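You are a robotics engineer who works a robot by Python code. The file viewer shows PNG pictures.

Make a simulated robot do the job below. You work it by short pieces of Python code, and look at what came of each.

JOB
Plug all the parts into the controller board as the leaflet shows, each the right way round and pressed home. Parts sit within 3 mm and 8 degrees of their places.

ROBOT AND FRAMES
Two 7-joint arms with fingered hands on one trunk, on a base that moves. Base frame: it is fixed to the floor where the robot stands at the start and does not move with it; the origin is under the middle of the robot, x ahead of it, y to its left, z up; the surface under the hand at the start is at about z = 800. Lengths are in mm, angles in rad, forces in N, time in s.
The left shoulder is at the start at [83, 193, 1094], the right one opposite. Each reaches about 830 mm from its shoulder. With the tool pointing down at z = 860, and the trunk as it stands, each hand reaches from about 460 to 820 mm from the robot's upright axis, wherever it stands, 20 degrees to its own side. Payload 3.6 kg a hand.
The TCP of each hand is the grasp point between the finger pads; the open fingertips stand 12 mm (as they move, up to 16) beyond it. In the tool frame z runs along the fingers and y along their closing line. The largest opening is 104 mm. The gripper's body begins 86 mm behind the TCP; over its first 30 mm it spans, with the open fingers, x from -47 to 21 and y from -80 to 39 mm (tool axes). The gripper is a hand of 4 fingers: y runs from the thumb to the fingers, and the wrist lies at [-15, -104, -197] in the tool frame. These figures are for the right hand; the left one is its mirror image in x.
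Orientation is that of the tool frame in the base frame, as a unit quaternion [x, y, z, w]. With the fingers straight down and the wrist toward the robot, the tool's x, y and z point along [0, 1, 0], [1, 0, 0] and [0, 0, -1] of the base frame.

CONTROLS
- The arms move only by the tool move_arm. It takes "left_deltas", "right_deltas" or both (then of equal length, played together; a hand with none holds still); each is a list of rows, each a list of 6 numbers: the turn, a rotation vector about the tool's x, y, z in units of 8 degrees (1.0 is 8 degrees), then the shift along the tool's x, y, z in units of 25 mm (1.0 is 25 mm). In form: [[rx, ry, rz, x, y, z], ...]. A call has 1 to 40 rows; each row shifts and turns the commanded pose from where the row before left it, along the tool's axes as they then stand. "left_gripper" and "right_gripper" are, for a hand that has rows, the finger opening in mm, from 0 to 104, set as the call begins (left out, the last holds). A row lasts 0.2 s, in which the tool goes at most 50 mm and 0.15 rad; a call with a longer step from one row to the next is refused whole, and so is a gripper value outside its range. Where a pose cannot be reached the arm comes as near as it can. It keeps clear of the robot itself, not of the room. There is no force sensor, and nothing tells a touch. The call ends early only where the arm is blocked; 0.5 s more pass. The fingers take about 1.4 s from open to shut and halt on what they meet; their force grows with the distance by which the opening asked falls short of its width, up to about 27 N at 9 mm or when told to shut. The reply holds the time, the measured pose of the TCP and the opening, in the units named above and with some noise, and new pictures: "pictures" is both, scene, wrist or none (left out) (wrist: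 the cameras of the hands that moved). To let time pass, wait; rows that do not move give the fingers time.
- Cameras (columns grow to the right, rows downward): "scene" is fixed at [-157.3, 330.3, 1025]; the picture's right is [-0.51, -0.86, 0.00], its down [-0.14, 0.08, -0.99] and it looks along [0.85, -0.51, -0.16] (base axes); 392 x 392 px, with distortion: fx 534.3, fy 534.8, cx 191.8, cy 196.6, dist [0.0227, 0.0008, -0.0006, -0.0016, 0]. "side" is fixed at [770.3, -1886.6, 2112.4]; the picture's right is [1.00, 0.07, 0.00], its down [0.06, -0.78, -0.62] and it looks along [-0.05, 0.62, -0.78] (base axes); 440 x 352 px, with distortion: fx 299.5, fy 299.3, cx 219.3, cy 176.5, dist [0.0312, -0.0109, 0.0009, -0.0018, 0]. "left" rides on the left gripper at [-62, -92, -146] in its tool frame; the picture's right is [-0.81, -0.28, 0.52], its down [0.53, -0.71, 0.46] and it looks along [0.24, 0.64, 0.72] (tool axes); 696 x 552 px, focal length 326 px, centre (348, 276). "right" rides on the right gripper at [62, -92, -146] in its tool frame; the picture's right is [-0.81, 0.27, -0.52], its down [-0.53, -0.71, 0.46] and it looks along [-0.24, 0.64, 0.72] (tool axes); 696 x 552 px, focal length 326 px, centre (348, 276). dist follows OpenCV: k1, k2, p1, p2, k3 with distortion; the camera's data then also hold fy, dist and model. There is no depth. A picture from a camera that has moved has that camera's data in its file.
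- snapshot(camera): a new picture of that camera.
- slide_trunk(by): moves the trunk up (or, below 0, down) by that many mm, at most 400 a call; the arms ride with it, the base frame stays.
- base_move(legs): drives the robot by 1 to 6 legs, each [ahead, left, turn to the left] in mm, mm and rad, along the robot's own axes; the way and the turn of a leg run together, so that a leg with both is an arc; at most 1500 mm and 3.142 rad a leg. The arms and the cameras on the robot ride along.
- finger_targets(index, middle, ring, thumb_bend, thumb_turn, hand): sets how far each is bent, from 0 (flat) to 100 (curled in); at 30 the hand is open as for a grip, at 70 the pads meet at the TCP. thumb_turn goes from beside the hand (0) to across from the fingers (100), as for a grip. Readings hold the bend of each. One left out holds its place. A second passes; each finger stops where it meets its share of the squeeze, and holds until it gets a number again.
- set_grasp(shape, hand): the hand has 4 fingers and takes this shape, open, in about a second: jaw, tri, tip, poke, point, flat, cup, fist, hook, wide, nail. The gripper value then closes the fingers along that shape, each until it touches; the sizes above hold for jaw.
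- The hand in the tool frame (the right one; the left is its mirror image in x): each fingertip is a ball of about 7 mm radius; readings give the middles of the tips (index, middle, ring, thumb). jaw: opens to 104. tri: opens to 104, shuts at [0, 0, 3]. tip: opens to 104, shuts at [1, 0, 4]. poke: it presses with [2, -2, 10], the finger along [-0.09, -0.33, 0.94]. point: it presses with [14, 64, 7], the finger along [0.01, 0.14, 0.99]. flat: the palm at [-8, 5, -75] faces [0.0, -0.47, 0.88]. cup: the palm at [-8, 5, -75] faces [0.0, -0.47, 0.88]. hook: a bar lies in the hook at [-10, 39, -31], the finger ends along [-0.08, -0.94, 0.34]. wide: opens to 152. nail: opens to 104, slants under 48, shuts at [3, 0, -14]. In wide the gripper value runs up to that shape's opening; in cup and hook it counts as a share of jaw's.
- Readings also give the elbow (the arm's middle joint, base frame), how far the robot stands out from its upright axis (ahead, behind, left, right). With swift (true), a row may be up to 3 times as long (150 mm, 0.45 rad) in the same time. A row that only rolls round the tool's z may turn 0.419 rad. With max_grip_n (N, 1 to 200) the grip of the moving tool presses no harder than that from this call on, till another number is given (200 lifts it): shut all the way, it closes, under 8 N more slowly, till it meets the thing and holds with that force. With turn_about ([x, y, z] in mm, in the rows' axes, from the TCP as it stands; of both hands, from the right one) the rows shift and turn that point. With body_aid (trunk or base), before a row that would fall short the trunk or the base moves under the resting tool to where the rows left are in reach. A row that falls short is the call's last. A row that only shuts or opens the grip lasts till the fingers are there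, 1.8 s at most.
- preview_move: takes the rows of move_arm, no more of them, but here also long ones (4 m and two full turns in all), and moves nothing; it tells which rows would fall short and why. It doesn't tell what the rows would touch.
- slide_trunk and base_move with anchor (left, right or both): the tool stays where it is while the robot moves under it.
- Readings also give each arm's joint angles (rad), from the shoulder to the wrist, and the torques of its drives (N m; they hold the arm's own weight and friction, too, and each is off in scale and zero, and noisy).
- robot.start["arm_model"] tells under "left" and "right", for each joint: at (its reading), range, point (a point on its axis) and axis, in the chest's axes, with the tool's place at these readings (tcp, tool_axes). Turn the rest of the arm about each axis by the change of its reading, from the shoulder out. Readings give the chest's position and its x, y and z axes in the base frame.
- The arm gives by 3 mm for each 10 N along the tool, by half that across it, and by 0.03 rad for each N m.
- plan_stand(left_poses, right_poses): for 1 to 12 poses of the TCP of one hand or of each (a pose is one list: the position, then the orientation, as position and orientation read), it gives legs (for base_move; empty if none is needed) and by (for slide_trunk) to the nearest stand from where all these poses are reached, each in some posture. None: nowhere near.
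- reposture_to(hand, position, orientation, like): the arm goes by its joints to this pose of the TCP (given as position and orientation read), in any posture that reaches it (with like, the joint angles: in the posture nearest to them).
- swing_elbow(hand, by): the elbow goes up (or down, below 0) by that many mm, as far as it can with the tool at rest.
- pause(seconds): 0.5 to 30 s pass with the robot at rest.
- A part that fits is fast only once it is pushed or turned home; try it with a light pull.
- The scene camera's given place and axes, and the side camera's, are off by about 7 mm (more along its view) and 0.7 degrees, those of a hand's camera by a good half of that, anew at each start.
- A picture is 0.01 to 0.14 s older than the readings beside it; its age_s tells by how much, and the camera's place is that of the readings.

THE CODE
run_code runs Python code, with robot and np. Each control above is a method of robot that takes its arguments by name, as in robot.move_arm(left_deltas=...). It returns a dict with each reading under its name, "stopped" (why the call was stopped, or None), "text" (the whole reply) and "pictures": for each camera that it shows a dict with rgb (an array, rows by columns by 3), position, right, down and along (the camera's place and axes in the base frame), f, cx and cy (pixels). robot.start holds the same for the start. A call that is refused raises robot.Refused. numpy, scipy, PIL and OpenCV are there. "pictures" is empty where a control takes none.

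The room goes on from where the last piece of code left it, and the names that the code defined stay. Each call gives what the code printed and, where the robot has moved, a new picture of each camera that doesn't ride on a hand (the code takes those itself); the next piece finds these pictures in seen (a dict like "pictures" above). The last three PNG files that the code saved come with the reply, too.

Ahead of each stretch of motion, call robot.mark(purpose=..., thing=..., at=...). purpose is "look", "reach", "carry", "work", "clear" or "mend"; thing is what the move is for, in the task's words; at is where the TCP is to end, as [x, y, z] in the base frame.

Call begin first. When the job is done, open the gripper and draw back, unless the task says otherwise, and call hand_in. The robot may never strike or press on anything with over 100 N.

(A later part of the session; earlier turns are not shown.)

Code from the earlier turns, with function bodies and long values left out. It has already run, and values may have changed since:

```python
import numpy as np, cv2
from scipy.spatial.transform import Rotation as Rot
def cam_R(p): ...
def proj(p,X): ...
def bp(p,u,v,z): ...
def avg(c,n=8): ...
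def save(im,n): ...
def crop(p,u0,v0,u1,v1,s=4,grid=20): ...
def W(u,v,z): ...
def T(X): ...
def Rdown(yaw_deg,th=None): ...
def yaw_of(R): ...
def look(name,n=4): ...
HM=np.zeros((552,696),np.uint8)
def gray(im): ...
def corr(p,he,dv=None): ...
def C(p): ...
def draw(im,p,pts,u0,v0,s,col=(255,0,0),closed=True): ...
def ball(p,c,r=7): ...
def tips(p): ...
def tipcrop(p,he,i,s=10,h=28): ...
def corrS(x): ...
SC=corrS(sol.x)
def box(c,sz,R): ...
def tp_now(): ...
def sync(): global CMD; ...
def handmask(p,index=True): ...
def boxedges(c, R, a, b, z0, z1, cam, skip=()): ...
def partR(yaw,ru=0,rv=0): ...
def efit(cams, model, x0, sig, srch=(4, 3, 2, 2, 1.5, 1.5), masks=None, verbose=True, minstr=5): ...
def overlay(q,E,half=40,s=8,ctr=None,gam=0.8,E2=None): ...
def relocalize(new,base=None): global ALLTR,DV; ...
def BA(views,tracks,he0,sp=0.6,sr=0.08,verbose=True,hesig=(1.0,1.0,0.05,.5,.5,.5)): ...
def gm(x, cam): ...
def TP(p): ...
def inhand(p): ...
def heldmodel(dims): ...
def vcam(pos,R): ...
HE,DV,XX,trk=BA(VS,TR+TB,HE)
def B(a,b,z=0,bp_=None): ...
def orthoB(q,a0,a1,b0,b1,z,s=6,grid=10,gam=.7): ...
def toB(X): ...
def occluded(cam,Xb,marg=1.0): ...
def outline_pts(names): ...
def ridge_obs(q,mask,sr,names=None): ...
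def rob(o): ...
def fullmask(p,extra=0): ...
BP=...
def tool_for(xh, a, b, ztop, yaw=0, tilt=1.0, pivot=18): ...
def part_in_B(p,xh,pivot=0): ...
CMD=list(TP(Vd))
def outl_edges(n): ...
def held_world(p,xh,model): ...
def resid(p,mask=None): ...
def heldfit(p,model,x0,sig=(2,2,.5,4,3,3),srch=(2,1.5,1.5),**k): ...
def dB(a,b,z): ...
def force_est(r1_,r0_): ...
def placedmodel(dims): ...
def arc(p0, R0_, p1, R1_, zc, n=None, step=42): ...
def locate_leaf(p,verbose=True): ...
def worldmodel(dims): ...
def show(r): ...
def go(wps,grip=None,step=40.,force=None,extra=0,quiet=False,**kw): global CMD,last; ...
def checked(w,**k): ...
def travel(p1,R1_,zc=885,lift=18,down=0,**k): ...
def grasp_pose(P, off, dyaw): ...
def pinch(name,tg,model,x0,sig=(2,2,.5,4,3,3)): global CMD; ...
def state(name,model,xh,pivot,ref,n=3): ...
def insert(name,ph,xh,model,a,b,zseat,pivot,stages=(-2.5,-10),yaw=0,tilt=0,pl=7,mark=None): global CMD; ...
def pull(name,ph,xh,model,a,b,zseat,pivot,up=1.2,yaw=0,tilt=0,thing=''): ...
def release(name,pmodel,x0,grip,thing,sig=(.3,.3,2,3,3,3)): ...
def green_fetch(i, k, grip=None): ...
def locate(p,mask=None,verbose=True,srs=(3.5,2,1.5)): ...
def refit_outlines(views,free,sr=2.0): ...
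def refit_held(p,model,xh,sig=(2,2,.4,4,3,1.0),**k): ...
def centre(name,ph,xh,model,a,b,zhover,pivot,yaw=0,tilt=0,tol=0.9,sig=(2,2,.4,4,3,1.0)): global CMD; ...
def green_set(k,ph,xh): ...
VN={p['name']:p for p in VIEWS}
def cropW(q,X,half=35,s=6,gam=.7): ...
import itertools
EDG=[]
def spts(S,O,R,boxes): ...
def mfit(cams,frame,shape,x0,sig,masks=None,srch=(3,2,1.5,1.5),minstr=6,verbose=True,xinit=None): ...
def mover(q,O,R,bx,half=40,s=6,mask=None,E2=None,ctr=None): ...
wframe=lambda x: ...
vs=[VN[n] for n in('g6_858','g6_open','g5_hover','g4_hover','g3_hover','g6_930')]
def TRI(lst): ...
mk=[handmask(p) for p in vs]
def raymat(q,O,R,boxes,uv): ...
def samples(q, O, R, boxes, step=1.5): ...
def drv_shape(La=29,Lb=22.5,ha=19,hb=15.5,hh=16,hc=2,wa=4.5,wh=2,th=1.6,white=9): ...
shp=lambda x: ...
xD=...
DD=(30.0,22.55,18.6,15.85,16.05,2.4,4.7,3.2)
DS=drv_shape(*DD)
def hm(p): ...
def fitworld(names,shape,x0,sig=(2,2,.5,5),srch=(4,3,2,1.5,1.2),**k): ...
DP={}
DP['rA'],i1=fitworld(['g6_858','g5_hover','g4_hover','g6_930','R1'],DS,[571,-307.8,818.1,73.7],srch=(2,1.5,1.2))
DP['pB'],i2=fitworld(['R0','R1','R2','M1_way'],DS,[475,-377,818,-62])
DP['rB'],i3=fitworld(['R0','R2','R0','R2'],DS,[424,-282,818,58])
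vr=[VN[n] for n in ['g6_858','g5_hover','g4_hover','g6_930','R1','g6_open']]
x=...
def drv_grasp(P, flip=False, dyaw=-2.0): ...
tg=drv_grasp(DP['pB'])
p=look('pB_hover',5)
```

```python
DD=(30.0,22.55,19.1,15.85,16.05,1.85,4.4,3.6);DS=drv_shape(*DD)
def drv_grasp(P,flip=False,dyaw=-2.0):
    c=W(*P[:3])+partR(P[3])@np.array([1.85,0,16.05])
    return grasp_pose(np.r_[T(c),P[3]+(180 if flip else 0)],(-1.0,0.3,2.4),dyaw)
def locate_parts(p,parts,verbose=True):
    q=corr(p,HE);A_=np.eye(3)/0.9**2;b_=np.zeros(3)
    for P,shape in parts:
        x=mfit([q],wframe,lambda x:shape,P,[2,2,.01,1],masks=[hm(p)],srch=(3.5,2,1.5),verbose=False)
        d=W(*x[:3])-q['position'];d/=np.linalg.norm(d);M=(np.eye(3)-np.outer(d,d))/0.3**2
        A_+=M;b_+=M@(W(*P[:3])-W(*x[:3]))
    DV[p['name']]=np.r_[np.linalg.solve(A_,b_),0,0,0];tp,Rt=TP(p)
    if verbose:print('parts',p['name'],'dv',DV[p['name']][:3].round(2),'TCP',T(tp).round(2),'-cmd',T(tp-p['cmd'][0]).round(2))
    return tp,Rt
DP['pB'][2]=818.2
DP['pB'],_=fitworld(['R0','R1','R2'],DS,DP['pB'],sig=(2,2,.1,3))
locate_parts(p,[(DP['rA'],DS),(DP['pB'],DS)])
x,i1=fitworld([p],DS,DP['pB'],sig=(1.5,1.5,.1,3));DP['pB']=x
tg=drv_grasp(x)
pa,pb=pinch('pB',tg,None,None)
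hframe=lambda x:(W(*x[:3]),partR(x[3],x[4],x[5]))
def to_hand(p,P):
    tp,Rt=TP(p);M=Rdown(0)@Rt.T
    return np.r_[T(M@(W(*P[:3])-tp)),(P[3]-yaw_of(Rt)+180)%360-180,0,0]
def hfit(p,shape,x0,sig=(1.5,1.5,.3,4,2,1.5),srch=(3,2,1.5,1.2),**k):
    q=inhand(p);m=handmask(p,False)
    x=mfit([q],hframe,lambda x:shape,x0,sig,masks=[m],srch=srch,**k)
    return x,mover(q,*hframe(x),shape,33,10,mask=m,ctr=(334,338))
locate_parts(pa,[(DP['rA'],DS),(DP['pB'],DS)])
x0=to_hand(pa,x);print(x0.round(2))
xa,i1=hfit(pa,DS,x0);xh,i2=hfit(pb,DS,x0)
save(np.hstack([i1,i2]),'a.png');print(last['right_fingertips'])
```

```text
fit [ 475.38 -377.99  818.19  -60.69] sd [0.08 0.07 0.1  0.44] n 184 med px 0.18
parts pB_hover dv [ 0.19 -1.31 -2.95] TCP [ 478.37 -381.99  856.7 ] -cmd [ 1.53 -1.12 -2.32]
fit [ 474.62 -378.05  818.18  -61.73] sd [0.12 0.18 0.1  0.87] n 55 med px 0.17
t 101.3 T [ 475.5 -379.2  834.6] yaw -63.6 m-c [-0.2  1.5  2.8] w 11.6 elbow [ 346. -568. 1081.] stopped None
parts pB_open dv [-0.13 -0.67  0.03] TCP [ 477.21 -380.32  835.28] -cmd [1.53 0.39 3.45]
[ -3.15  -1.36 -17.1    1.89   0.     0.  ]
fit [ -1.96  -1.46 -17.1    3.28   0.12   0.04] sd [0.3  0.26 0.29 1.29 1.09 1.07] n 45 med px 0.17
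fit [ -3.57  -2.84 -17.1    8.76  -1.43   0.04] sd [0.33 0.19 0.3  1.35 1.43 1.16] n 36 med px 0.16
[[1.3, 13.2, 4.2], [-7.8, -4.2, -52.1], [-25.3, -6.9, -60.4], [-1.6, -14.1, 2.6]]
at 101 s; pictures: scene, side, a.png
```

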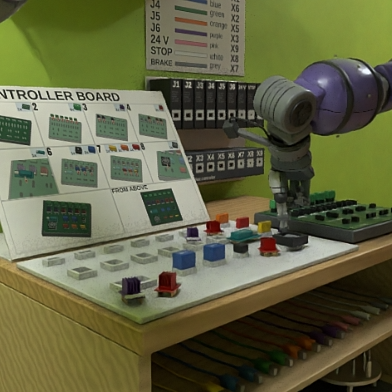

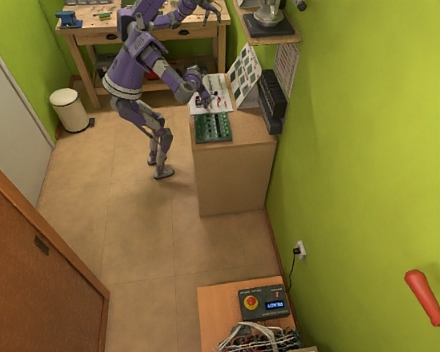

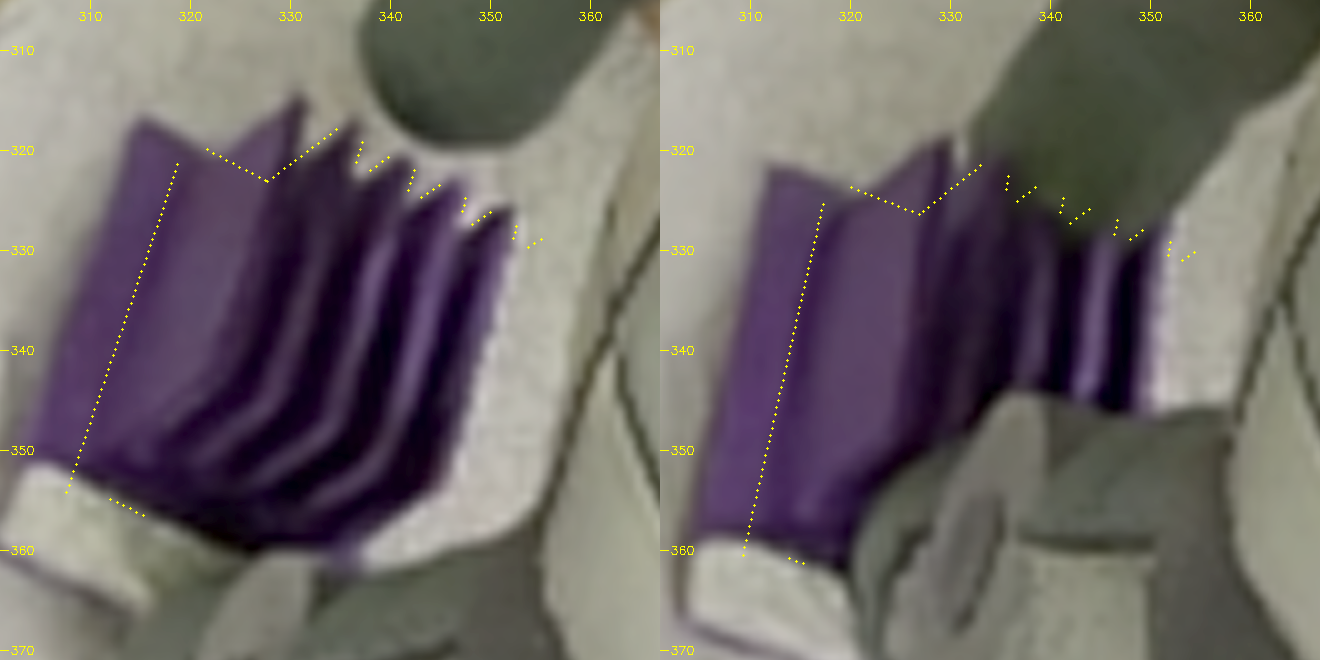

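```python
def colorprob(rgb,kind):
    f=cv2.GaussianBlur(rgb.astype(np.float32),(0,0),0.6);r,g,b=f[...,0],f[...,1],f[...,2];s=r+g+b+25
    v={'purple':((r+b)/2-g)/s-0.02,'red':(r-(g+b)/2)/s-0.14,'teal':np.minimum(b-r,g-r)/s-0.09,'blue':(b-(r+g)/2)/s-0.07,
       'orange':(r-b)/s-0.3,'yellow':((r+g)/2-b)/s-0.22,'dark':(200-s)/1200}[kind]
    return np.clip(v/0.02,-1,1)
def coarse(q,frame,shape,x0,kind,mask=None,rng_px=10,yaws=(-8,-4,0,4,8),zaxis=None):
    x0=np.array(x0,float);O,R=frame(x0);c=np.round(proj(q,O+R@np.mean([b[0] for b in shape],0))).astype(int)
    cs=np.array([proj(q,O+R@(np.array(b[0])+np.array(b[1])*np.array(s)/2)) for b in shape for s in itertools.product((-1,1),repeat=3)])
    h=int(np.abs(cs-c).max()+6)
    pr=colorprob(q['rgb'],kind)
    if mask is not None:pr=pr*(mask==0)
    pad=h+rng_px+300;pr=cv2.copyMakeBorder(pr.astype(np.float32),pad,pad,pad,pad,cv2.BORDER_CONSTANT,value=0)
    win=pr[c[1]+pad-h-rng_px:c[1]+pad+h+rng_px+1,c[0]+pad-h-rng_px:c[0]+pad+h+rng_px+1]
    uu,vv=np.meshgrid(np.arange(-h,h+1)+c[0],np.arange(-h,h+1)+c[1]);best=None
    for dy in yaws:
        x=x0.copy();x[3]+=dy;O,R=frame(x)
        m=(raymat(q,O,R,shape,np.c_[uu.ravel(),vv.ravel()].astype(float))==0).reshape(uu.shape).astype(np.float32)
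        cc=cv2.matchTemplate(win,m,cv2.TM_CCORR);_,mx,_,(i,j)=cv2.minMaxLoc(cc)
        if best is None or mx>best[0]:best=(mx,x,np.array([i-rng_px,j-rng_px]))
    _,x,d=best;O,R=frame(x);Pm=O+R@np.mean([b[0] for b in shape],0);uv=proj(q,Pm)+d
    dX=bp(q,uv[0],uv[1],Pm[2])-Pm;x[:2]+=T(dX)[:2] if zaxis is None else (dX@partR(BP[3]))[:2]
    return x
def hfit(p,shape,x0,kind,sig=(1.5,1.5,.3,4,2,1.5),srch=(2,1.5,1.2),docoarse=True,**k):
    q=inhand(p);m=handmask(p,False)
    xi=coarse(q,hframe,shape,x0,kind,m) if docoarse else np.array(x0,float)
    x=mfit([q],hframe,lambda x:shape,xi,sig,masks=[m],srch=srch,**k)
    return x,mover(q,*hframe(x),shape,33,10,mask=m,ctr=(334,338))
def wfit(p,shape,P,kind,sig=(1.5,1.5,.05,3),q=None,verbose=True,**k):
    q=C(p) if q is None else q;xi=coarse(q,wframe,shape,P,kind,hm(p),**k)
    x=mfit([q],wframe,lambda x:shape,xi,sig,masks=[hm(p)],srch=(2,1.5,1.2),verbose=verbose)
    return x,mover(q,*wframe(x),shape,33,10,mask=hm(p))
def locate_parts(p,parts,verbose=True):
    q=corr(p,HE);A_=np.eye(3)/0.9**2;b_=np.zeros(3)
    for P,shape,kind in parts:
        x,_=wfit(p,shape,P,kind,sig=(2,2,.01,2),q=q,verbose=False)
        d=W(*x[:3])-q['position'];d/=np.linalg.norm(d);M=(np.eye(3)-np.outer(d,d))/0.3**2
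        A_+=M;b_+=M@(W(*P[:3])-W(*x[:3]))
    DV[p['name']]=np.r_[np.linalg.solve(A_,b_),0,0,0];tp,Rt=TP(p)
    if verbose:print('parts',p['name'],'dv',DV[p['name']][:3].round(2),'TCP',T(tp).round(2),'-cmd',T(tp-p['cmd'][0]).round(2))
    return tp,Rt
PB0=np.array([475.38,-377.99,818.19,-60.69])
for pp in (VN['pB_hover'],pa): locate_parts(pp,[(DP['rA'],DS,'red'),(PB0,DS,'purple')])
x0=to_hand(pa,PB0);print(x0.round(2))
xa,i1=hfit(pa,DS,x0,'purple');xh,i2=hfit(pb,DS,x0,'purple')
save(np.hstack([i1,i2]),'a.png')
save(crop(avg('scene',10),250,205,310,260,14),'s.png')
```

```text
parts pB_hover dv [-2.09 -1.34  0.59] TCP [ 476.14 -381.54  860.24] -cmd [-0.7  -0.67  1.22]
parts pB_open dv [-2.8  -1.22  0.55] TCP [ 474.47 -380.3   835.8 ] -cmd [-1.2   0.41  3.97]
[ -1.64   1.79 -17.62   2.93   0.     0.  ]
fit [ -1.93   2.25 -17.66   2.64   0.69   0.04] sd [0.23 0.16 0.29 0.66 0.66 0.76] n 70 med px 0.14
fit [ -4.17   1.19 -17.68   8.53  -0.17   0.01] sd [0.22 0.13 0.29 0.72 0.82 0.85] n 60 med px 0.14
at 101 s; pictures: a.png, s.png
```

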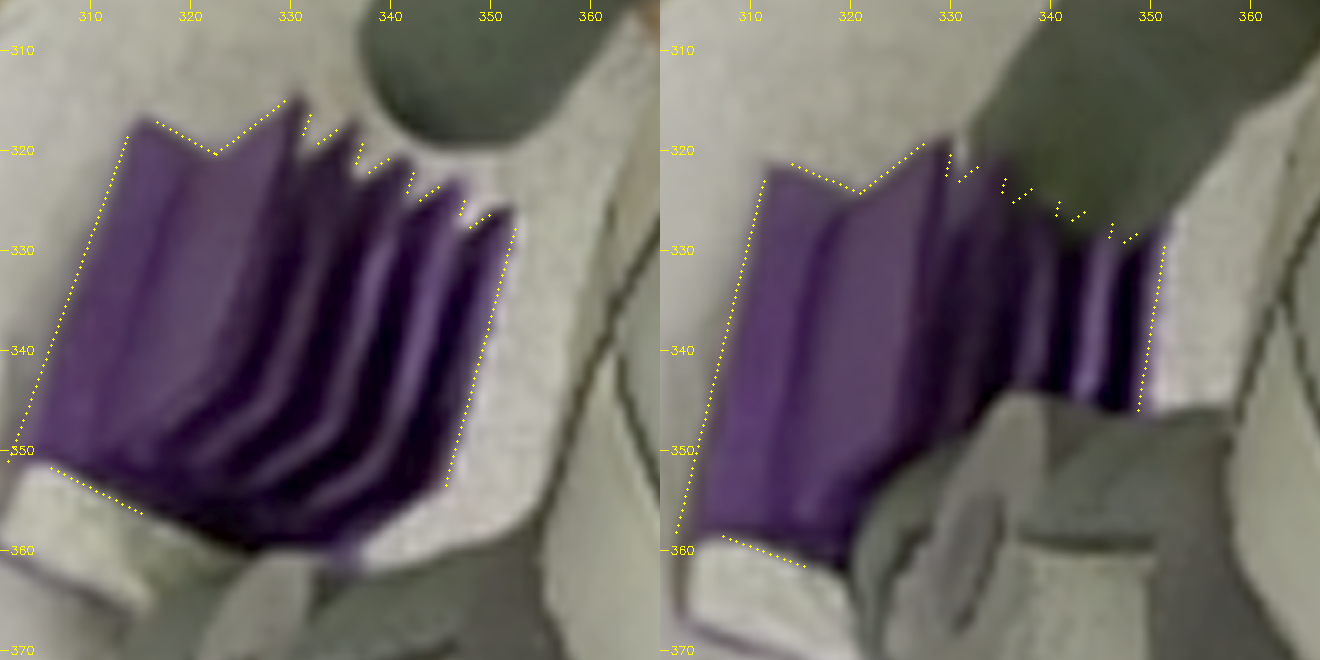

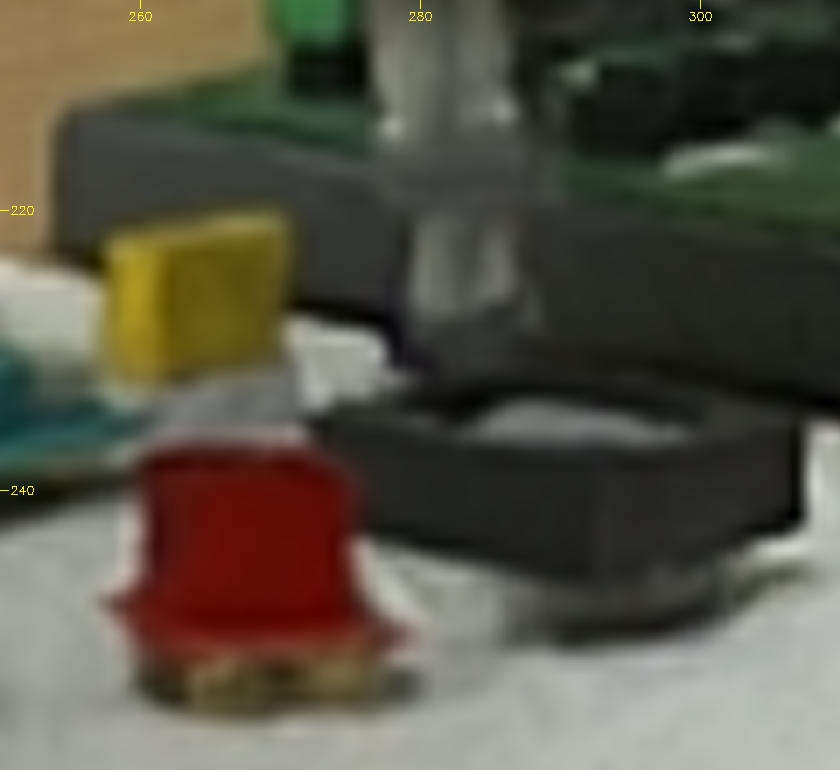

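```python
robot.mark(purpose='mend',thing='purple driver (grip was too shallow)',at=(CMD[0]-[0,0,4]).tolist())
M=CMD[1]@Rdown(0).T
go([],grip=27,extra=1,quiet=True)
go([(CMD[0]+M@W(-0.6,1.2,-4.2),Rot.from_euler('z',2.5,degrees=True).as_matrix()@CMD[1],4)],quiet=True)
pa=look('pB_open2',3)
go([],grip=0,extra=1);pb=look('pB_closed2',5)
Pn=np.array(PB0);tp,Rt=TP(VN['pB_hover'])
locate_parts(pa,[(DP['rA'],DS,'red')])
x0=np.array([-3.5,0,818.2-T(TP(pa)[0])[2],6,0,0]);print(x0)
xa,i1=hfit(pa,DS,x0,'purple');xh,i2=hfit(pb,DS,x0,'purple')
save(np.hstack([i1,i2]),'a.png');print(last['right_fingertips'])
```

```text
t 105.1 T [ 475.5 -379.2  832.2] yaw -61.0 m-c [-1.   0.4  4.6] w 13.6 elbow [ 344. -569. 1080.] stopped None
parts pB_open2 dv [-1.   -1.83 -0.36] TCP [ 475.2  -379.33  830.76] -cmd [-1.29  0.31  3.13]
[ -3.5          0.         -12.56052908   6.           0.           0.        ]
fit [ -3.93  -0.65 -12.59   5.13  -0.38  -0.23] sd [0.25 0.17 0.3  0.87 0.9  0.94] n 47 med px 0.20
fit [ -5.4   -0.7  -12.58   5.31  -1.42  -0.28] sd [0.24 0.17 0.3  0.79 1.08 0.86] n 37 med px 0.17
[[1.7, 12.6, 3.9], [-8.5, -4.6, -53.2], [-24.2, -7.0, -60.6], [-1.0, -14.8, 1.7]]
at 105 s; pictures: scene, side, a.png
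```

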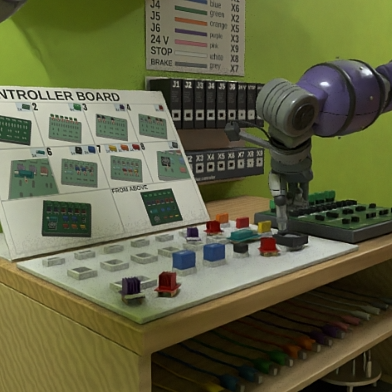

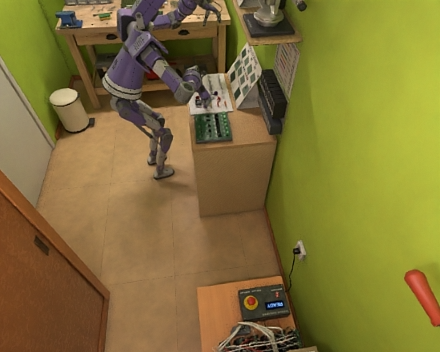

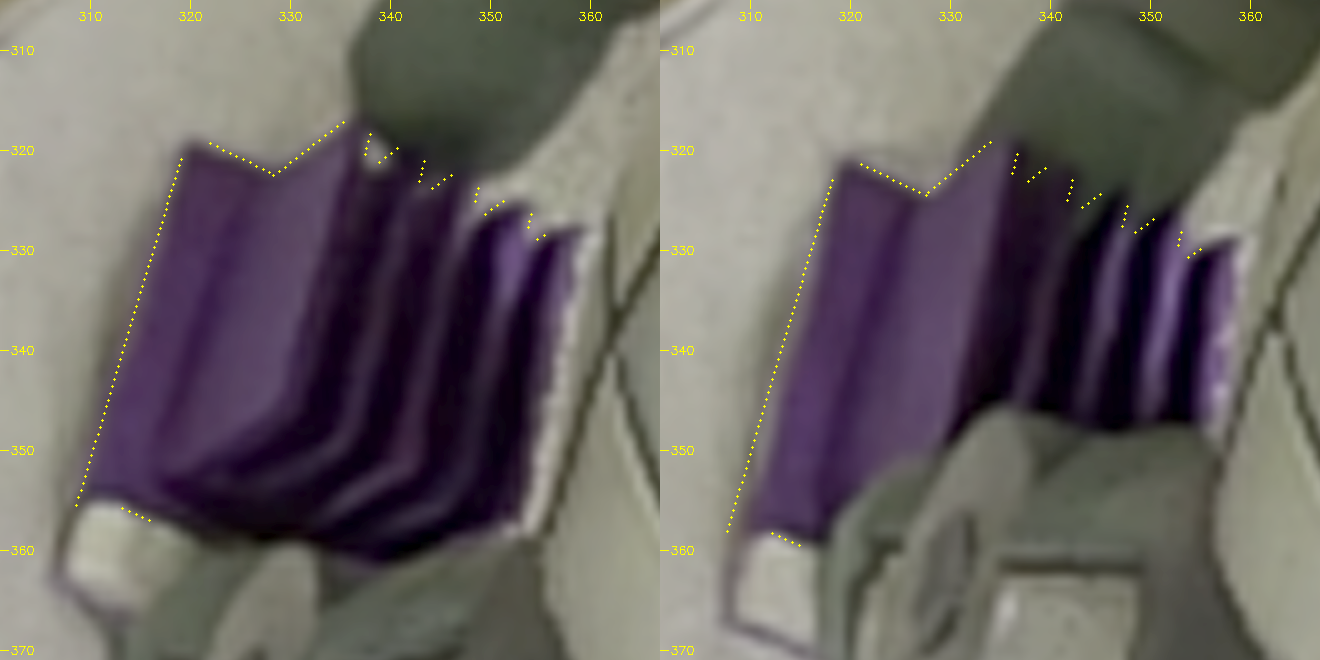

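```python
_jit=np.random.default_rng(1).random((400,400,2))
def labels(q,O,R,boxes,u0,v0,w,h,ss=3):
    uu,vv=np.meshgrid(np.arange(w*ss),np.arange(h*ss));J=np.tile(_jit,(3,3,1))[:h*ss,:w*ss]
    u=u0-.5+(uu+J[...,0])/ss;v=v0-.5+(vv+J[...,1])/ss
    d=(np.stack([(u-q['cx'])/q['f'],(v-q['cy'])/q['f'],np.ones_like(u)],-1).reshape(-1,3)@(cam_R(q)@R)).astype(np.float32);c=((q['position']-O)@R).astype(np.float32)
    inv=(1/d).T.copy();best=np.full(len(d),1e9,np.float32);L=np.full(len(d),-1)
    for bi,(ce,sz,mat) in enumerate(boxes):
        lo=(np.array(ce)-np.array(sz)/2-c).astype(np.float32)[:,None]*inv;hi=(np.array(ce)+np.array(sz)/2-c).astype(np.float32)[:,None]*inv
        n_=np.minimum(lo,hi);f_=np.maximum(lo,hi);tn=np.maximum(np.maximum(n_[0],n_[1]),n_[2]);tf=np.minimum(np.minimum(f_[0],f_[1]),f_[2])
        hh=np.where((tn<tf)&(tn<best))[0];best[hh]=tn[hh];L[hh]=bi*3+n_[:,hh].argmax(0)
    return L.reshape(h*ss,w*ss)
def pfit(cams,frame,shape,x0,sig,masks,xinit=None,iters=6,verbose=True,ss=4,blur=0.55,steps=None,show=None):
    x0=np.array(x0,float);x=x0.copy() if xinit is None else np.array(xinit,float);sig=np.array(sig,float);set_=[]
    for q,m in zip(cams,masks):
        O,R=frame(x);bx=shape(x)
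        cs=np.array([proj(q,O+R@(np.array(b[0])+np.array(b[1])*np.array(s)/2)) for b in bx for s in itertools.product((-1,1),repeat=3)])
        u0,v0=np.maximum(np.floor(cs.min(0)-5).astype(int),0);u1,v1=np.minimum(np.ceil(cs.max(0)+5).astype(int),[695,551]);w,h=u1-u0+1,v1-v0+1
        L=labels(q,O,R,bx,u0,v0,w,h,ss);roi=cv2.dilate((cv2.resize((L>=0).astype(np.float32),(w,h),interpolation=cv2.INTER_AREA)>0.3).astype(np.uint8),np.ones((7,7),np.uint8))>0
        if m is not None:roi&=m[v0:v1+1,u0:u1+1]==0
        ids=[i for i in np.unique(L) if i>=0]
        vv,uu=np.nonzero(roi);g=9.;Bg=np.stack([np.exp(-((uu-a)**2+(vv-b)**2)/(2*(g*.6)**2)) for a in np.arange(0,w+g,g) for b in np.arange(0,h+g,g)],1);Bg/=Bg.sum(1,keepdims=True)
        Bg=Bg[:,Bg.max(0)>0.1]
        set_.append((q,u0,v0,w,h,roi,ids,Bg,q['rgb'][v0:v1+1,u0:u1+1][roi].astype(float),(uu-w/2)/w,(vv-h/2)/h))
    def design(S,y):
        q,u0,v0,w,h,roi,ids,Bg,Y,uu,vv=S;L=labels(q,*frame(y),shape(y),u0,v0,w,h,ss)
        cov=np.stack([cv2.GaussianBlur(cv2.resize((L==i).astype(np.float32),(w,h),interpolation=cv2.INTER_AREA),(0,0),blur)[roi] for i in ids],1)
        bg=1-cov.sum(1,keepdims=True)
        return np.c_[cov,bg,cov*uu[:,None],cov*vv[:,None],Bg*bg],np.r_[np.full(len(ids)+1,.01),np.full(2*len(ids),.15),np.full(Bg.shape[1],.15)]
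    if steps is None:steps=np.where(np.arange(len(x))<3,.2,np.where(np.arange(len(x))<6,.8,.2))
    for it in range(iters):
        H=np.diag(1/sig**2);g=(x0-x)/sig**2;rs=[];rec=[]
        for S in set_:
            A_,lam=design(S,x);Y=S[8]-80;wt=np.ones(len(Y))
            for k in range(2):
                N=np.linalg.inv((A_*wt[:,None]).T@A_+np.diag(lam));co=N@(A_*wt[:,None]).T@Y;r=Y-A_@co;e=np.linalg.norm(r,axis=1);wt=1/(1+(e/(2.5*np.median(e)+1))**2)
            Js=[]
            for i in range(len(x)):
                if sig[i]<0.02:Js.append(np.zeros(Y.size));continue
                d=np.zeros(len(x));d[i]=steps[i];D=(design(S,x+d)[0]-design(S,x-d)[0])@co/(2*steps[i])
                D=D-A_@(N@(A_*wt[:,None]).T@D);Js.append((D*np.sqrt(wt)[:,None]).ravel())
            J=np.array(Js).T;s2=(3.0*np.sqrt(np.mean(wt*e**2)))**2
            H+=J.T@J/s2;g+=J.T@(r*np.sqrt(wt)[:,None]).ravel()/s2;rs.append(np.median(e));rec.append((S,A_@co+80))
        dx=np.linalg.solve(H,g);x=x+dx*1.2
        if np.abs(dx/steps).max()<0.08:break
    if verbose:print('pfit',x.round(2),'sd',np.sqrt(np.diag(np.linalg.inv(H))).round(2),'res',np.round(rs,1),'it',it)
    if show is not None:
        for S,Yh in rec:
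            q,u0,v0,w,h,roi=S[:6];a=q['rgb'][v0:v0+h,u0:u0+w].copy();b=a.copy();b[roi]=np.clip(Yh,0,255);b[~roi]//=3
            show.append(cv2.resize((255*(np.hstack([a,b])/255.)**.7).astype(np.uint8),(660,330),interpolation=cv2.INTER_CUBIC))
    return x
import time
t0=time.time();sh=[]
def shp2(x):
    La,Lb,ha,hb,hh,hc,wa,wh,ft,bt=x[4:14]
    return [((0,0,-.8),(La,Lb,1.6),0)]+[((hc,k*(hb-ft)/4,hh/2),(ha,ft,hh),0) for k in range(-2,3)]+[((hc,0,bt/2),(ha-.02,hb-.02,bt),0),((-La/2+wa/2,0,wh/2),(wa,Lb,wh),9)]
for key,ns in (('pA',['g6_858','g5_hover','g4_hover','g6_930']),('rA',['g6_858','g4_hover','pB_hover','R1'])):
    vv_=[VN[n] for n in ns]
    x=pfit([C(p) for p in vv_],wframe,shp2,np.r_[DP[key],DD,1.2,2],[1,1,1,2]+[1]*8+[.3,1],[hm(p) for p in vv_],steps=np.r_[.2,.2,.2,.8,[.3]*10],show=sh,iters=5)
print(time.time()-t0)
save(np.vstack([np.hstack(sh[i:i+2]) for i in (0,2,4,6)]),'a.png')
```

```text
pfit [ 555.53 -242.42  818.57  -32.87   29.57   22.63   18.66   15.84   16.41    2.      4.7     2.39    1.32    2.24] sd [0.02 0.02 0.05 0.06 0.05 0.04 0.05 0.04 0.06 0.04 0.03 0.09 0.03 0.23] res [9.1 8.  7.9 9. ] it 4
pfit [ 571.28 -308.15  818.     73.43   29.86   22.49   18.6    15.87   16.38    1.64    4.58    2.93    1.29    2.87] sd [0.02 0.02 0.05 0.06 0.04 0.05 0.04 0.04 0.05 0.03 0.04 0.09 0.03 0.31] res [7.3 7.3 6.5 9.1] it 4
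20.335551977157593
at 105 s; pictures: a.png
```

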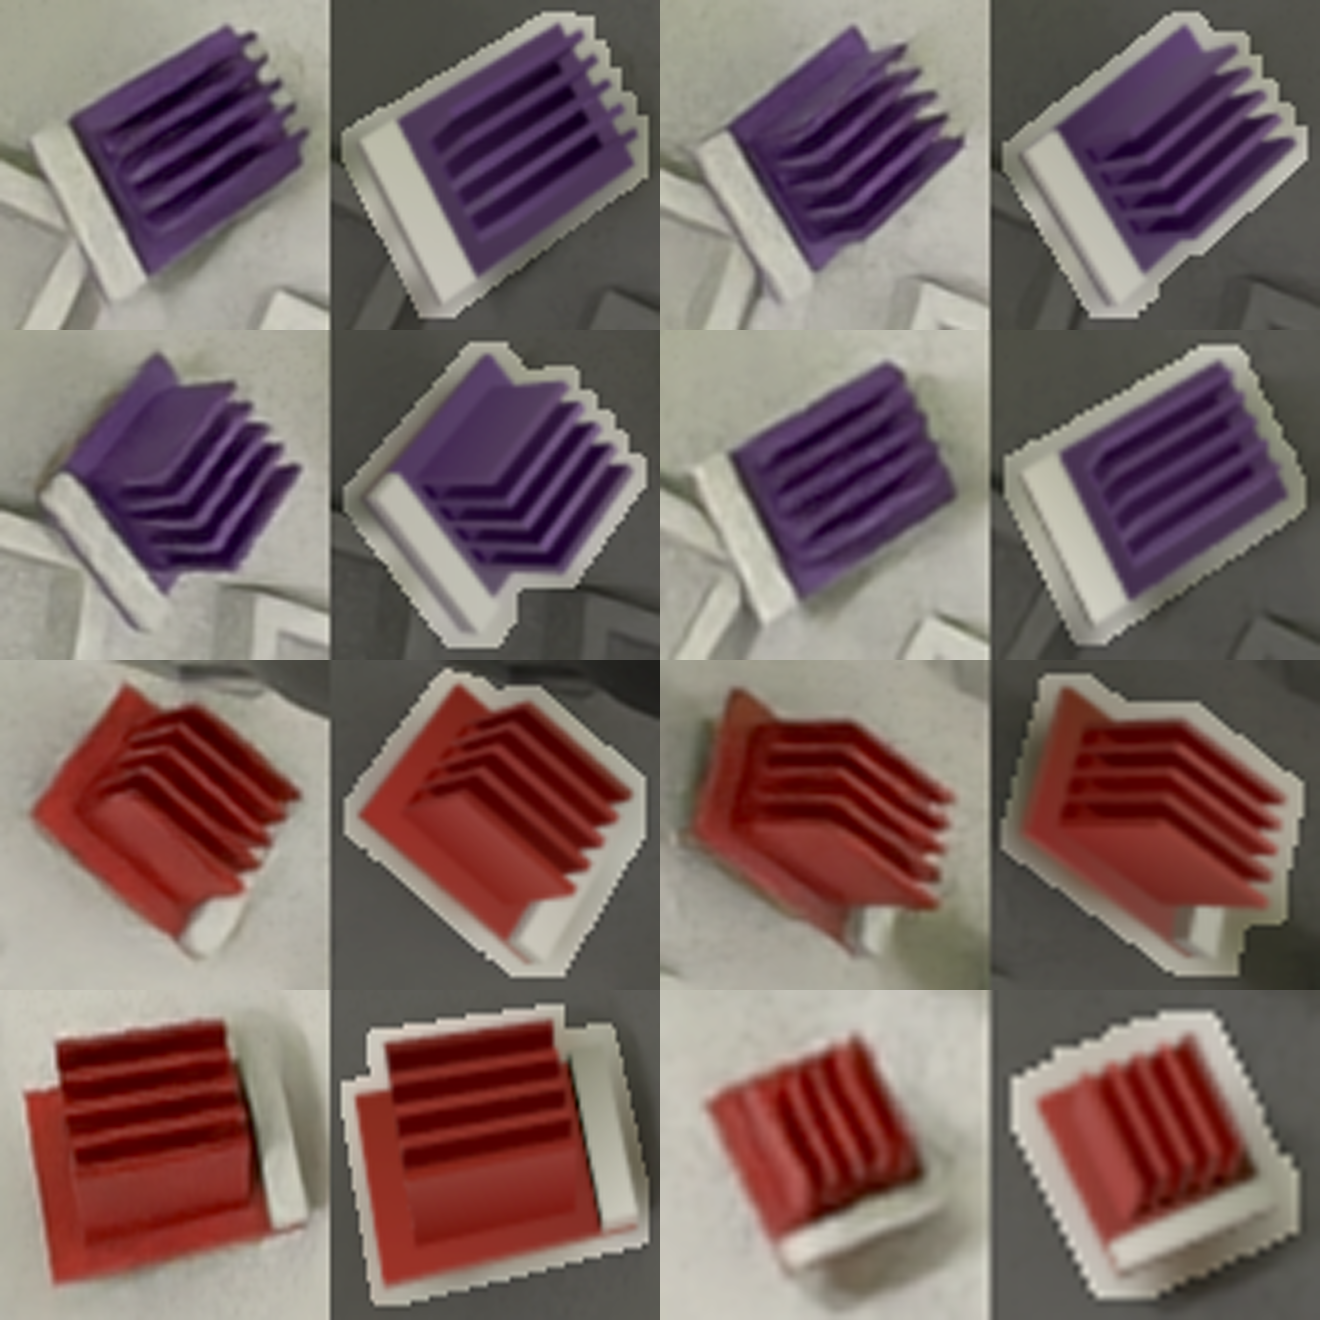

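```python
DS=shp2(np.r_[0,0,0,0,29.7,22.55,18.63,15.85,16.4,1.85,4.65,2.6,1.3,2.5])
def tightmask(p):
    # thumb and hand body only
    m=np.zeros((552,696),np.uint8);q=corr(p,HE)
    cv2.fillPoly(m,[np.array([[405,205],[418,190],[450,187],[696,225],[696,552],[560,552],[535,420],[500,390],[450,357],[410,402],[380,412],[350,402],[345,375],[353,355],[356,330],[360,315],[375,285],[400,262]])],1)
    ti,tt=tips(p);b=proj(q,ball(q,tt,9.0))+[-1.5,2]
    cv2.fillPoly(m,[cv2.convexHull(np.vstack([b,b+[2,8],[[356,b[:,1].min()+2],[350,400],[380,405]]]).astype(np.float32)).astype(np.int32)],1)
    return m
def hp(p,shape,x0,sig=(1.5,1.5,.4,4,2,1.5),xinit=None,**k):
    sh=[];x=pfit([inhand(p)],hframe,lambda x:shape,x0,sig,[tightmask(p)],xinit=xinit,show=sh,**k);return x,sh[0]
for pp in (pa,pb):
    hp(pp,DS,[-4.5,-.5,-13.3,5.3,0,0],sig=(2,2,3,4,2,2))
xa,i1=hp(pa,DS,[-3.6,-.8,-13.3,5.3,0,0]);xh,i2=hp(pb,DS,[-5,-.9,-13.3,5.3,0,0])
ZD=9.6
AJ=-49.15
robot.mark(purpose='carry',thing='purple driver to J1',at=B(AJ+4,0,33).tolist())
tg=tool_for(xh,AJ,0,ZD+7.8+3.5,tilt=0,pivot=8)
travel(*tg,zc=882,lift=16,down=6)
ph=look('J1_hover',6);locate(ph);x2,i3=hp(ph,DS,xh);print(part_in_B(ph,x2,8))
save(np.vstack([i1,i2,i3]),'a.png');save(crop(ph,0,0,696,552,2,50),'r.png')
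```

```text
pfit [ -3.67  -0.52 -13.31   5.33   0.59  -0.7 ] sd [0.13 0.08 0.19 0.18 0.3  0.3 ] res [5.2] it 5
pfit [ -4.79  -0.79 -13.07   6.32   1.2    0.28] sd [0.12 0.1  0.19 0.28 0.37 0.35] res [6.5] it 5
pfit [ -3.54  -0.68 -13.39   5.38   0.18  -0.79] sd [0.11 0.08 0.16 0.18 0.28 0.28] res [5.4] it 4
pfit [ -4.98  -0.81 -13.02   7.27   1.31  -1.56] sd [0.12 0.1  0.16 0.3  0.38 0.36] res [6.4] it 5
t 108.2 T [ 535.7 -487.7  864. ] yaw -8.6 m-c [0.9 1.7 4.3] w 12.9 elbow [ 245. -630. 1233.] stopped None
loc J1_hover dv [-0.09  0.48 -0.15  0.03  0.09  0.03] n 264 med 0.11 TCP_B [-44.5    1.07  36.78] rot [0.08 0.18 7.17]
pfit [ -4.08  -1.05 -13.03   4.37  -0.37  -1.89] sd [0.26 0.17 0.29 0.56 0.6  0.94] res [9.2] it 5
(array([-48.44778392,   0.52005787,  15.7622385 ]), array([-0.38156528, -1.76978447, -2.7944568 ]))
at 108 s; pictures: scene, side, a.png, r.png
```

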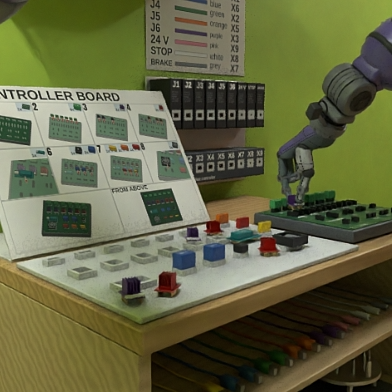

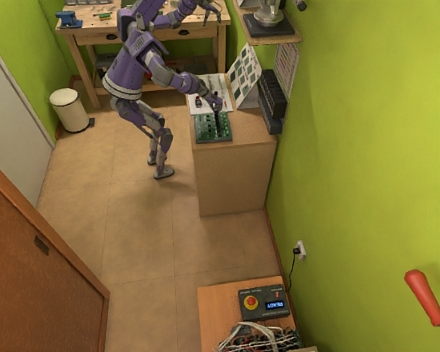

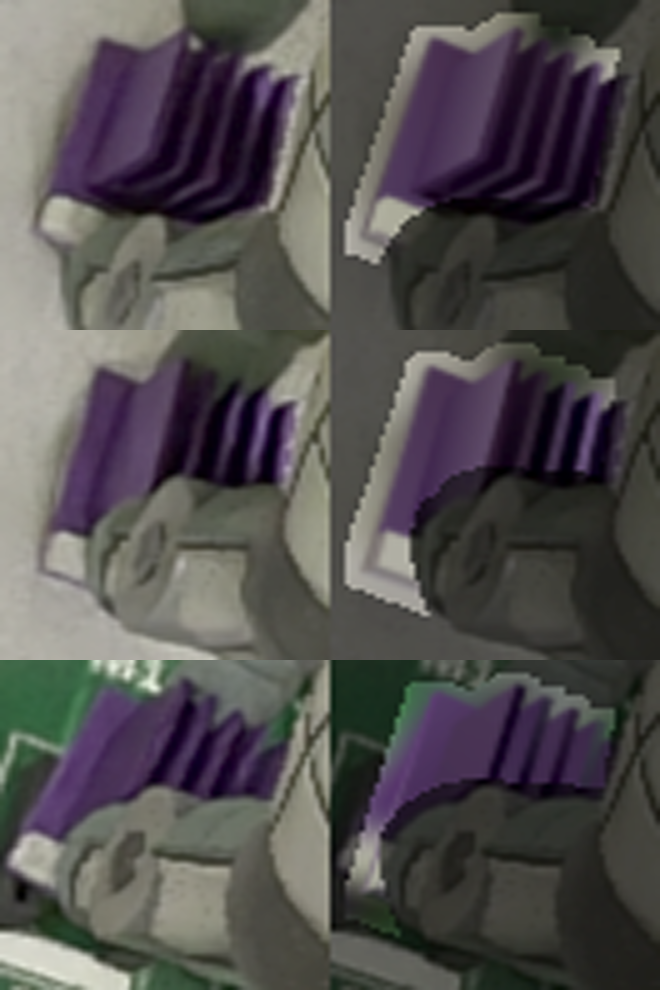

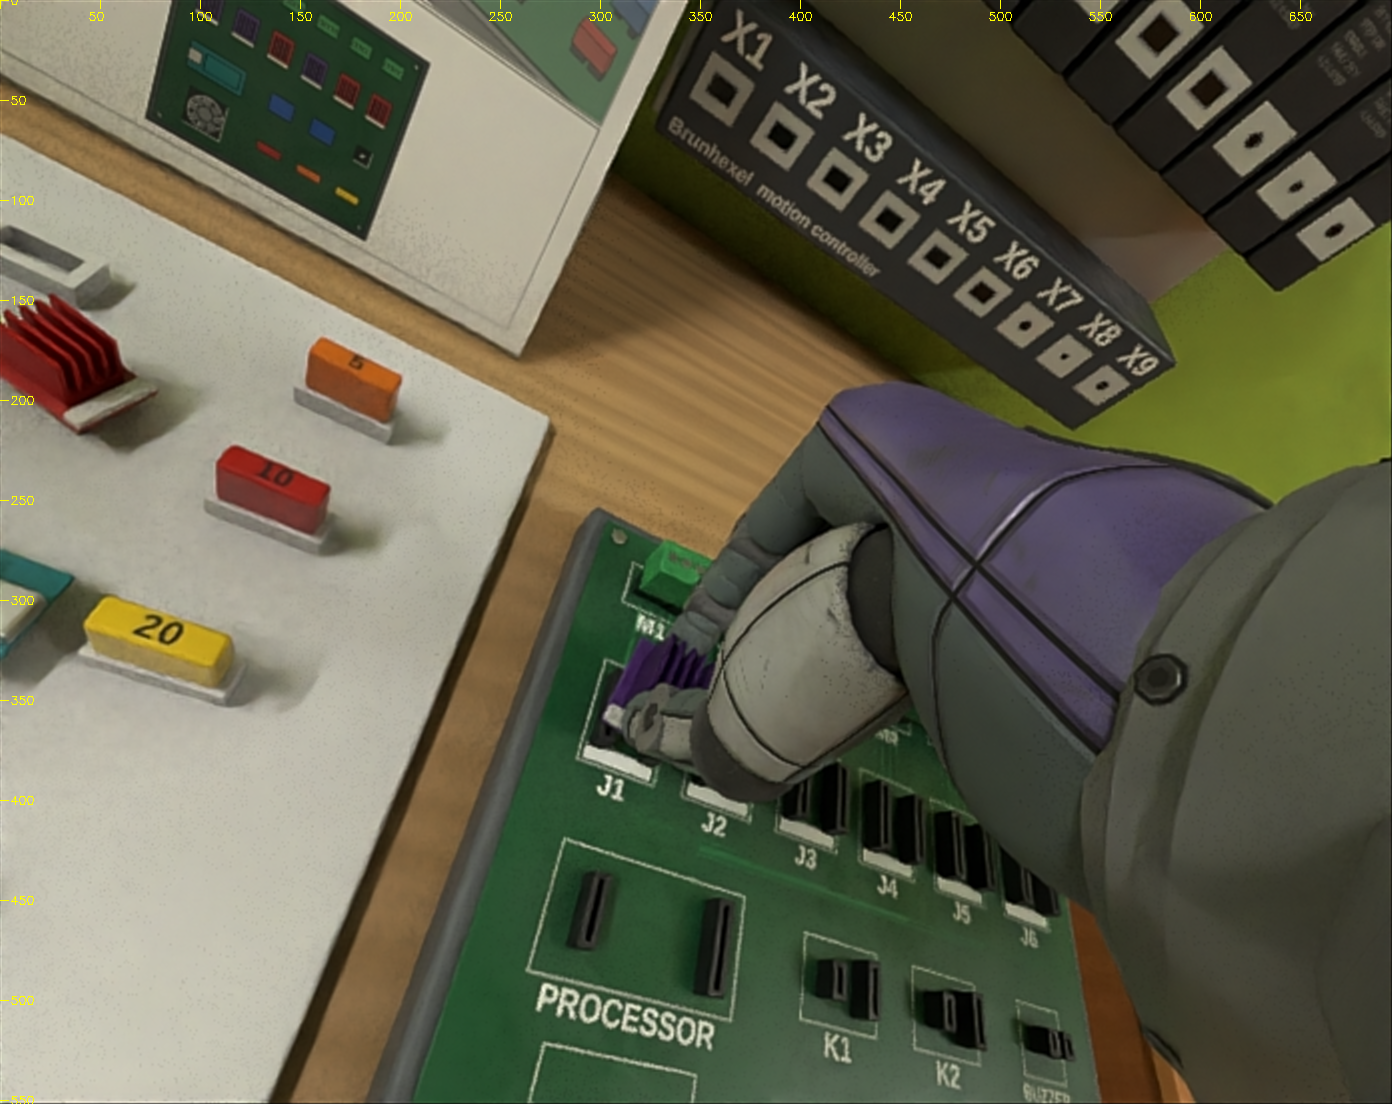

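```python
ims=[]
xc=coarse(inhand(ph),hframe,DS,[-4,-1,-13,0,0,0],'purple',tightmask(ph),yaws=range(-16,12,2));print(xc)
x2,i3=hp(ph,DS,xc,sig=(2,2,1.5,5,4,4),iters=10);print(part_in_B(ph,x2,8))
x3,i4=hp(ph,DS,x2,sig=(2,2,1.5,5,4,4),iters=10);print(part_in_B(ph,x3,8))
print(last['right_fingertips'],last['right_gripper_width'])
save(np.vstack([i3,i4]),'a.png')
save(np.hstack([mover(inhand(pp),*hframe(xx),DS,33,10,ctr=(334,338)) for pp,xx in((pb,xh),(ph,x3))]),'b.png')
save((255*(crop(avg('scene',10),265,180,325,230,16)/255.)**.7).astype(np.uint8),'s.png')
```

```text
[ -5.29533456   1.32603137 -13.          -4.           0.           0.        ]
pfit [ -3.71   0.71 -14.92  -2.99   1.25  -1.47] sd [0.16 0.09 0.22 0.31 0.36 0.65] res [6.2] it 9
(array([-47.8912648 ,   2.45982693,  13.87356649]), array([  1.37664091,  -1.43647037, -10.15684683]))
pfit [ -3.55   0.55 -15.58  -3.35   1.54  -0.29] sd [0.15 0.09 0.23 0.29 0.35 0.63] res [5.9] it 9
(array([-47.91560116,   2.33565217,  13.21087625]), array([  1.71037119,  -0.26499796, -10.5130001 ]))
[[1.4, 13.4, 4.1], [-8.2, -2.4, -58.2], [-26.2, -3.8, -66.1], [3.4, -15.2, 0.9]] 12.9
at 108 s; pictures: a.png, b.png, s.png
```

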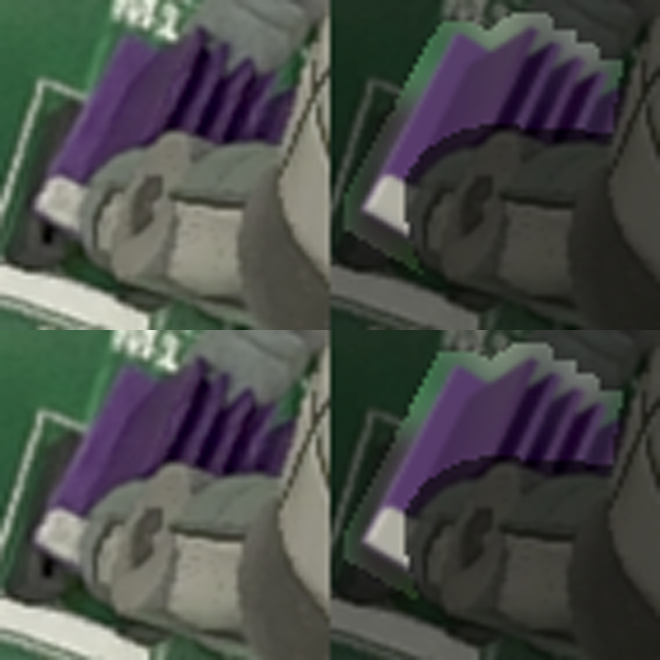

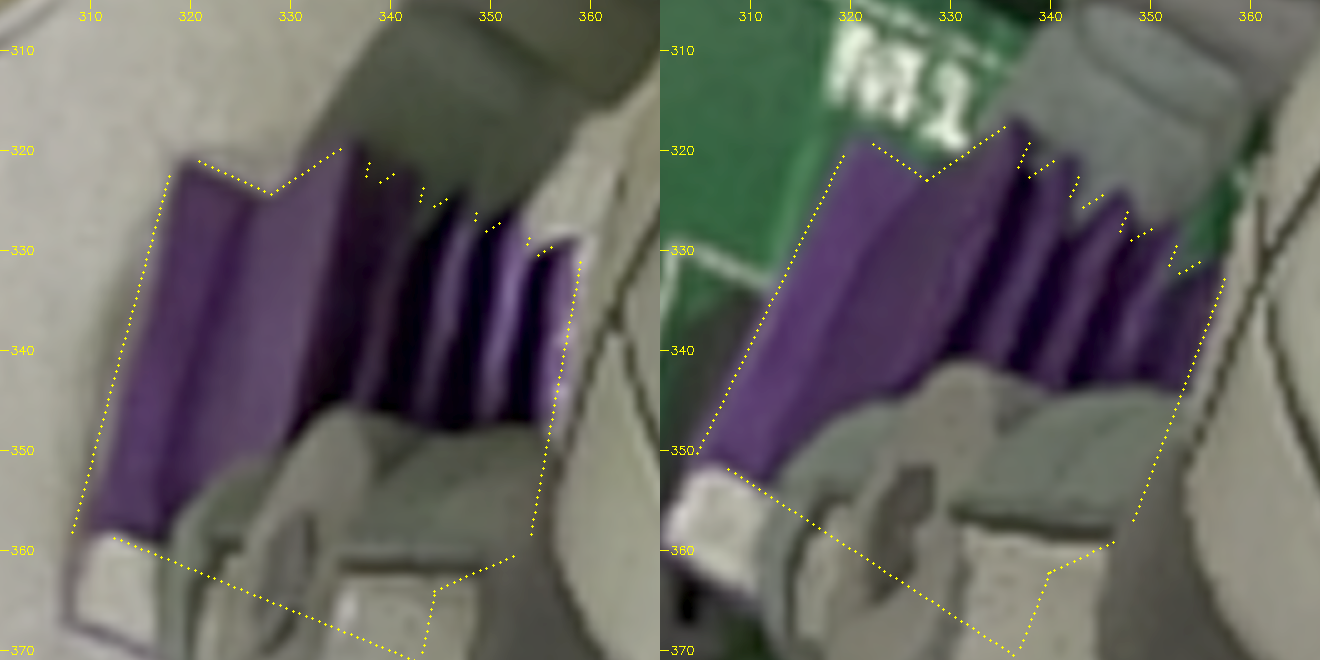

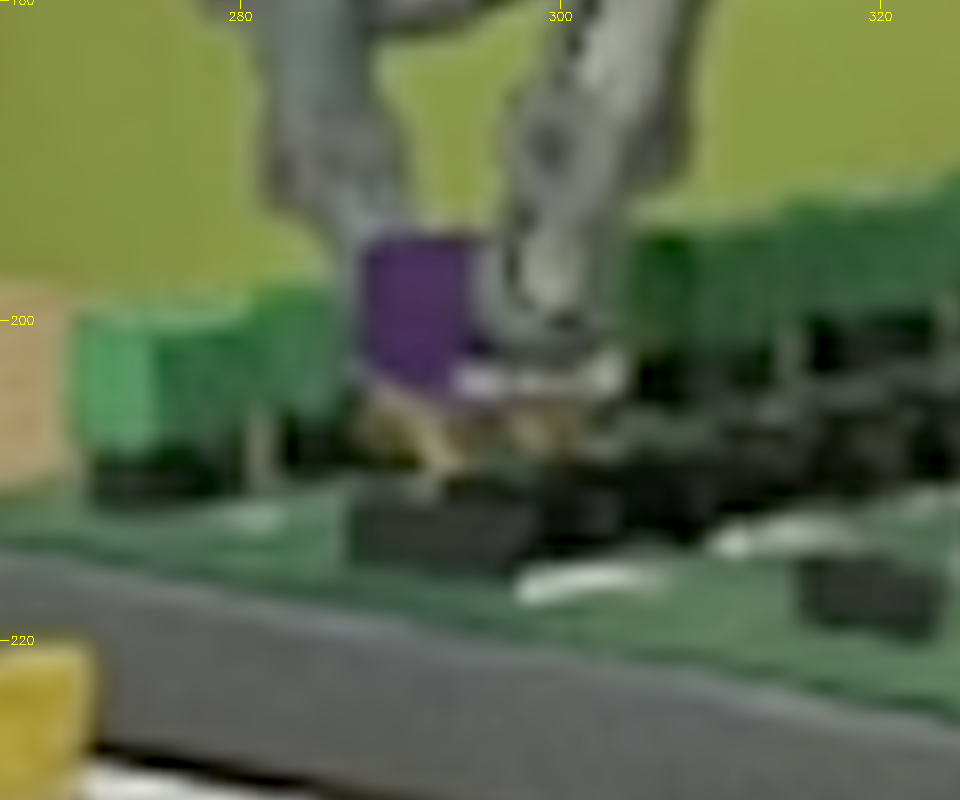

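```python
def scene_cam(n=12):
    s=avg('scene',n);q=dict(SC);q['rgb']=s['rgb'];return q
def undist(q):
    K=np.array([[q['f'],0,q['cx']],[0,q['fy'],q['cy']],[0,0,1]]);K2=K.copy();K2[1,1]=q['f']
    m1,m2=cv2.initUndistortRectifyMap(K,np.array(q['dist']),None,K2,(392,392),cv2.CV_32FC1)
    o={k:v for k,v in q.items() if k not in('dist','fy')};o['rgb']=cv2.remap(q['rgb'],m1,m2,cv2.INTER_LANCZOS4);return o
bframe=lambda x:(B(*x[:3]),partR(BP[3]+x[3],x[4],x[5]))
qs=undist(scene_cam())
GS=[((0,0,-7.7),(13.2,22.3,15.4),0)]
im=(255*(crop(qs,255,180,325,230,18)/255.)**.7).astype(np.uint8)
def wire(im,q,O,R,bx,u0,v0,s,col=(255,255,0)):
    for ce,sz,m in bx:
        for a,b,f0,f1 in EDG:
            P0,P1=O+R@(np.array(ce)+a*np.array(sz)),O+R@(np.array(ce)+b*np.array(sz));d=(q['position']-P0)@R
            if max(d[f0[0]]*f0[1],d[f1[0]]*f1[1])>0:draw(im,q,np.array([P0,P1]),u0,v0,s,col,closed=False)
wire(im,qs,*bframe([0,0,24,0,0,0]),GS,255,180,18)
wire(im,qs,*bframe([AJ,8.5,8,0,0,0]),[((0,0,-4),(24,5.2,8),0)],255,180,18)
wire(im,qs,*bframe([-62.5,0,0,0,0,0]),[((0,0,0),(5,23,.01),0)],255,180,18)
X,rv=part_in_B(ph,x2,0);print(X)
wire(im,qs,*bframe(np.r_[X,rv[2],rv[0],rv[1]]),[DS[0],DS[5],DS[7]],255,180,18,(255,0,0))
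save(im,'s.png')
```

```text
[-48.10773566   2.28638444  21.86875617]
at 108 s; pictures: s.png
```

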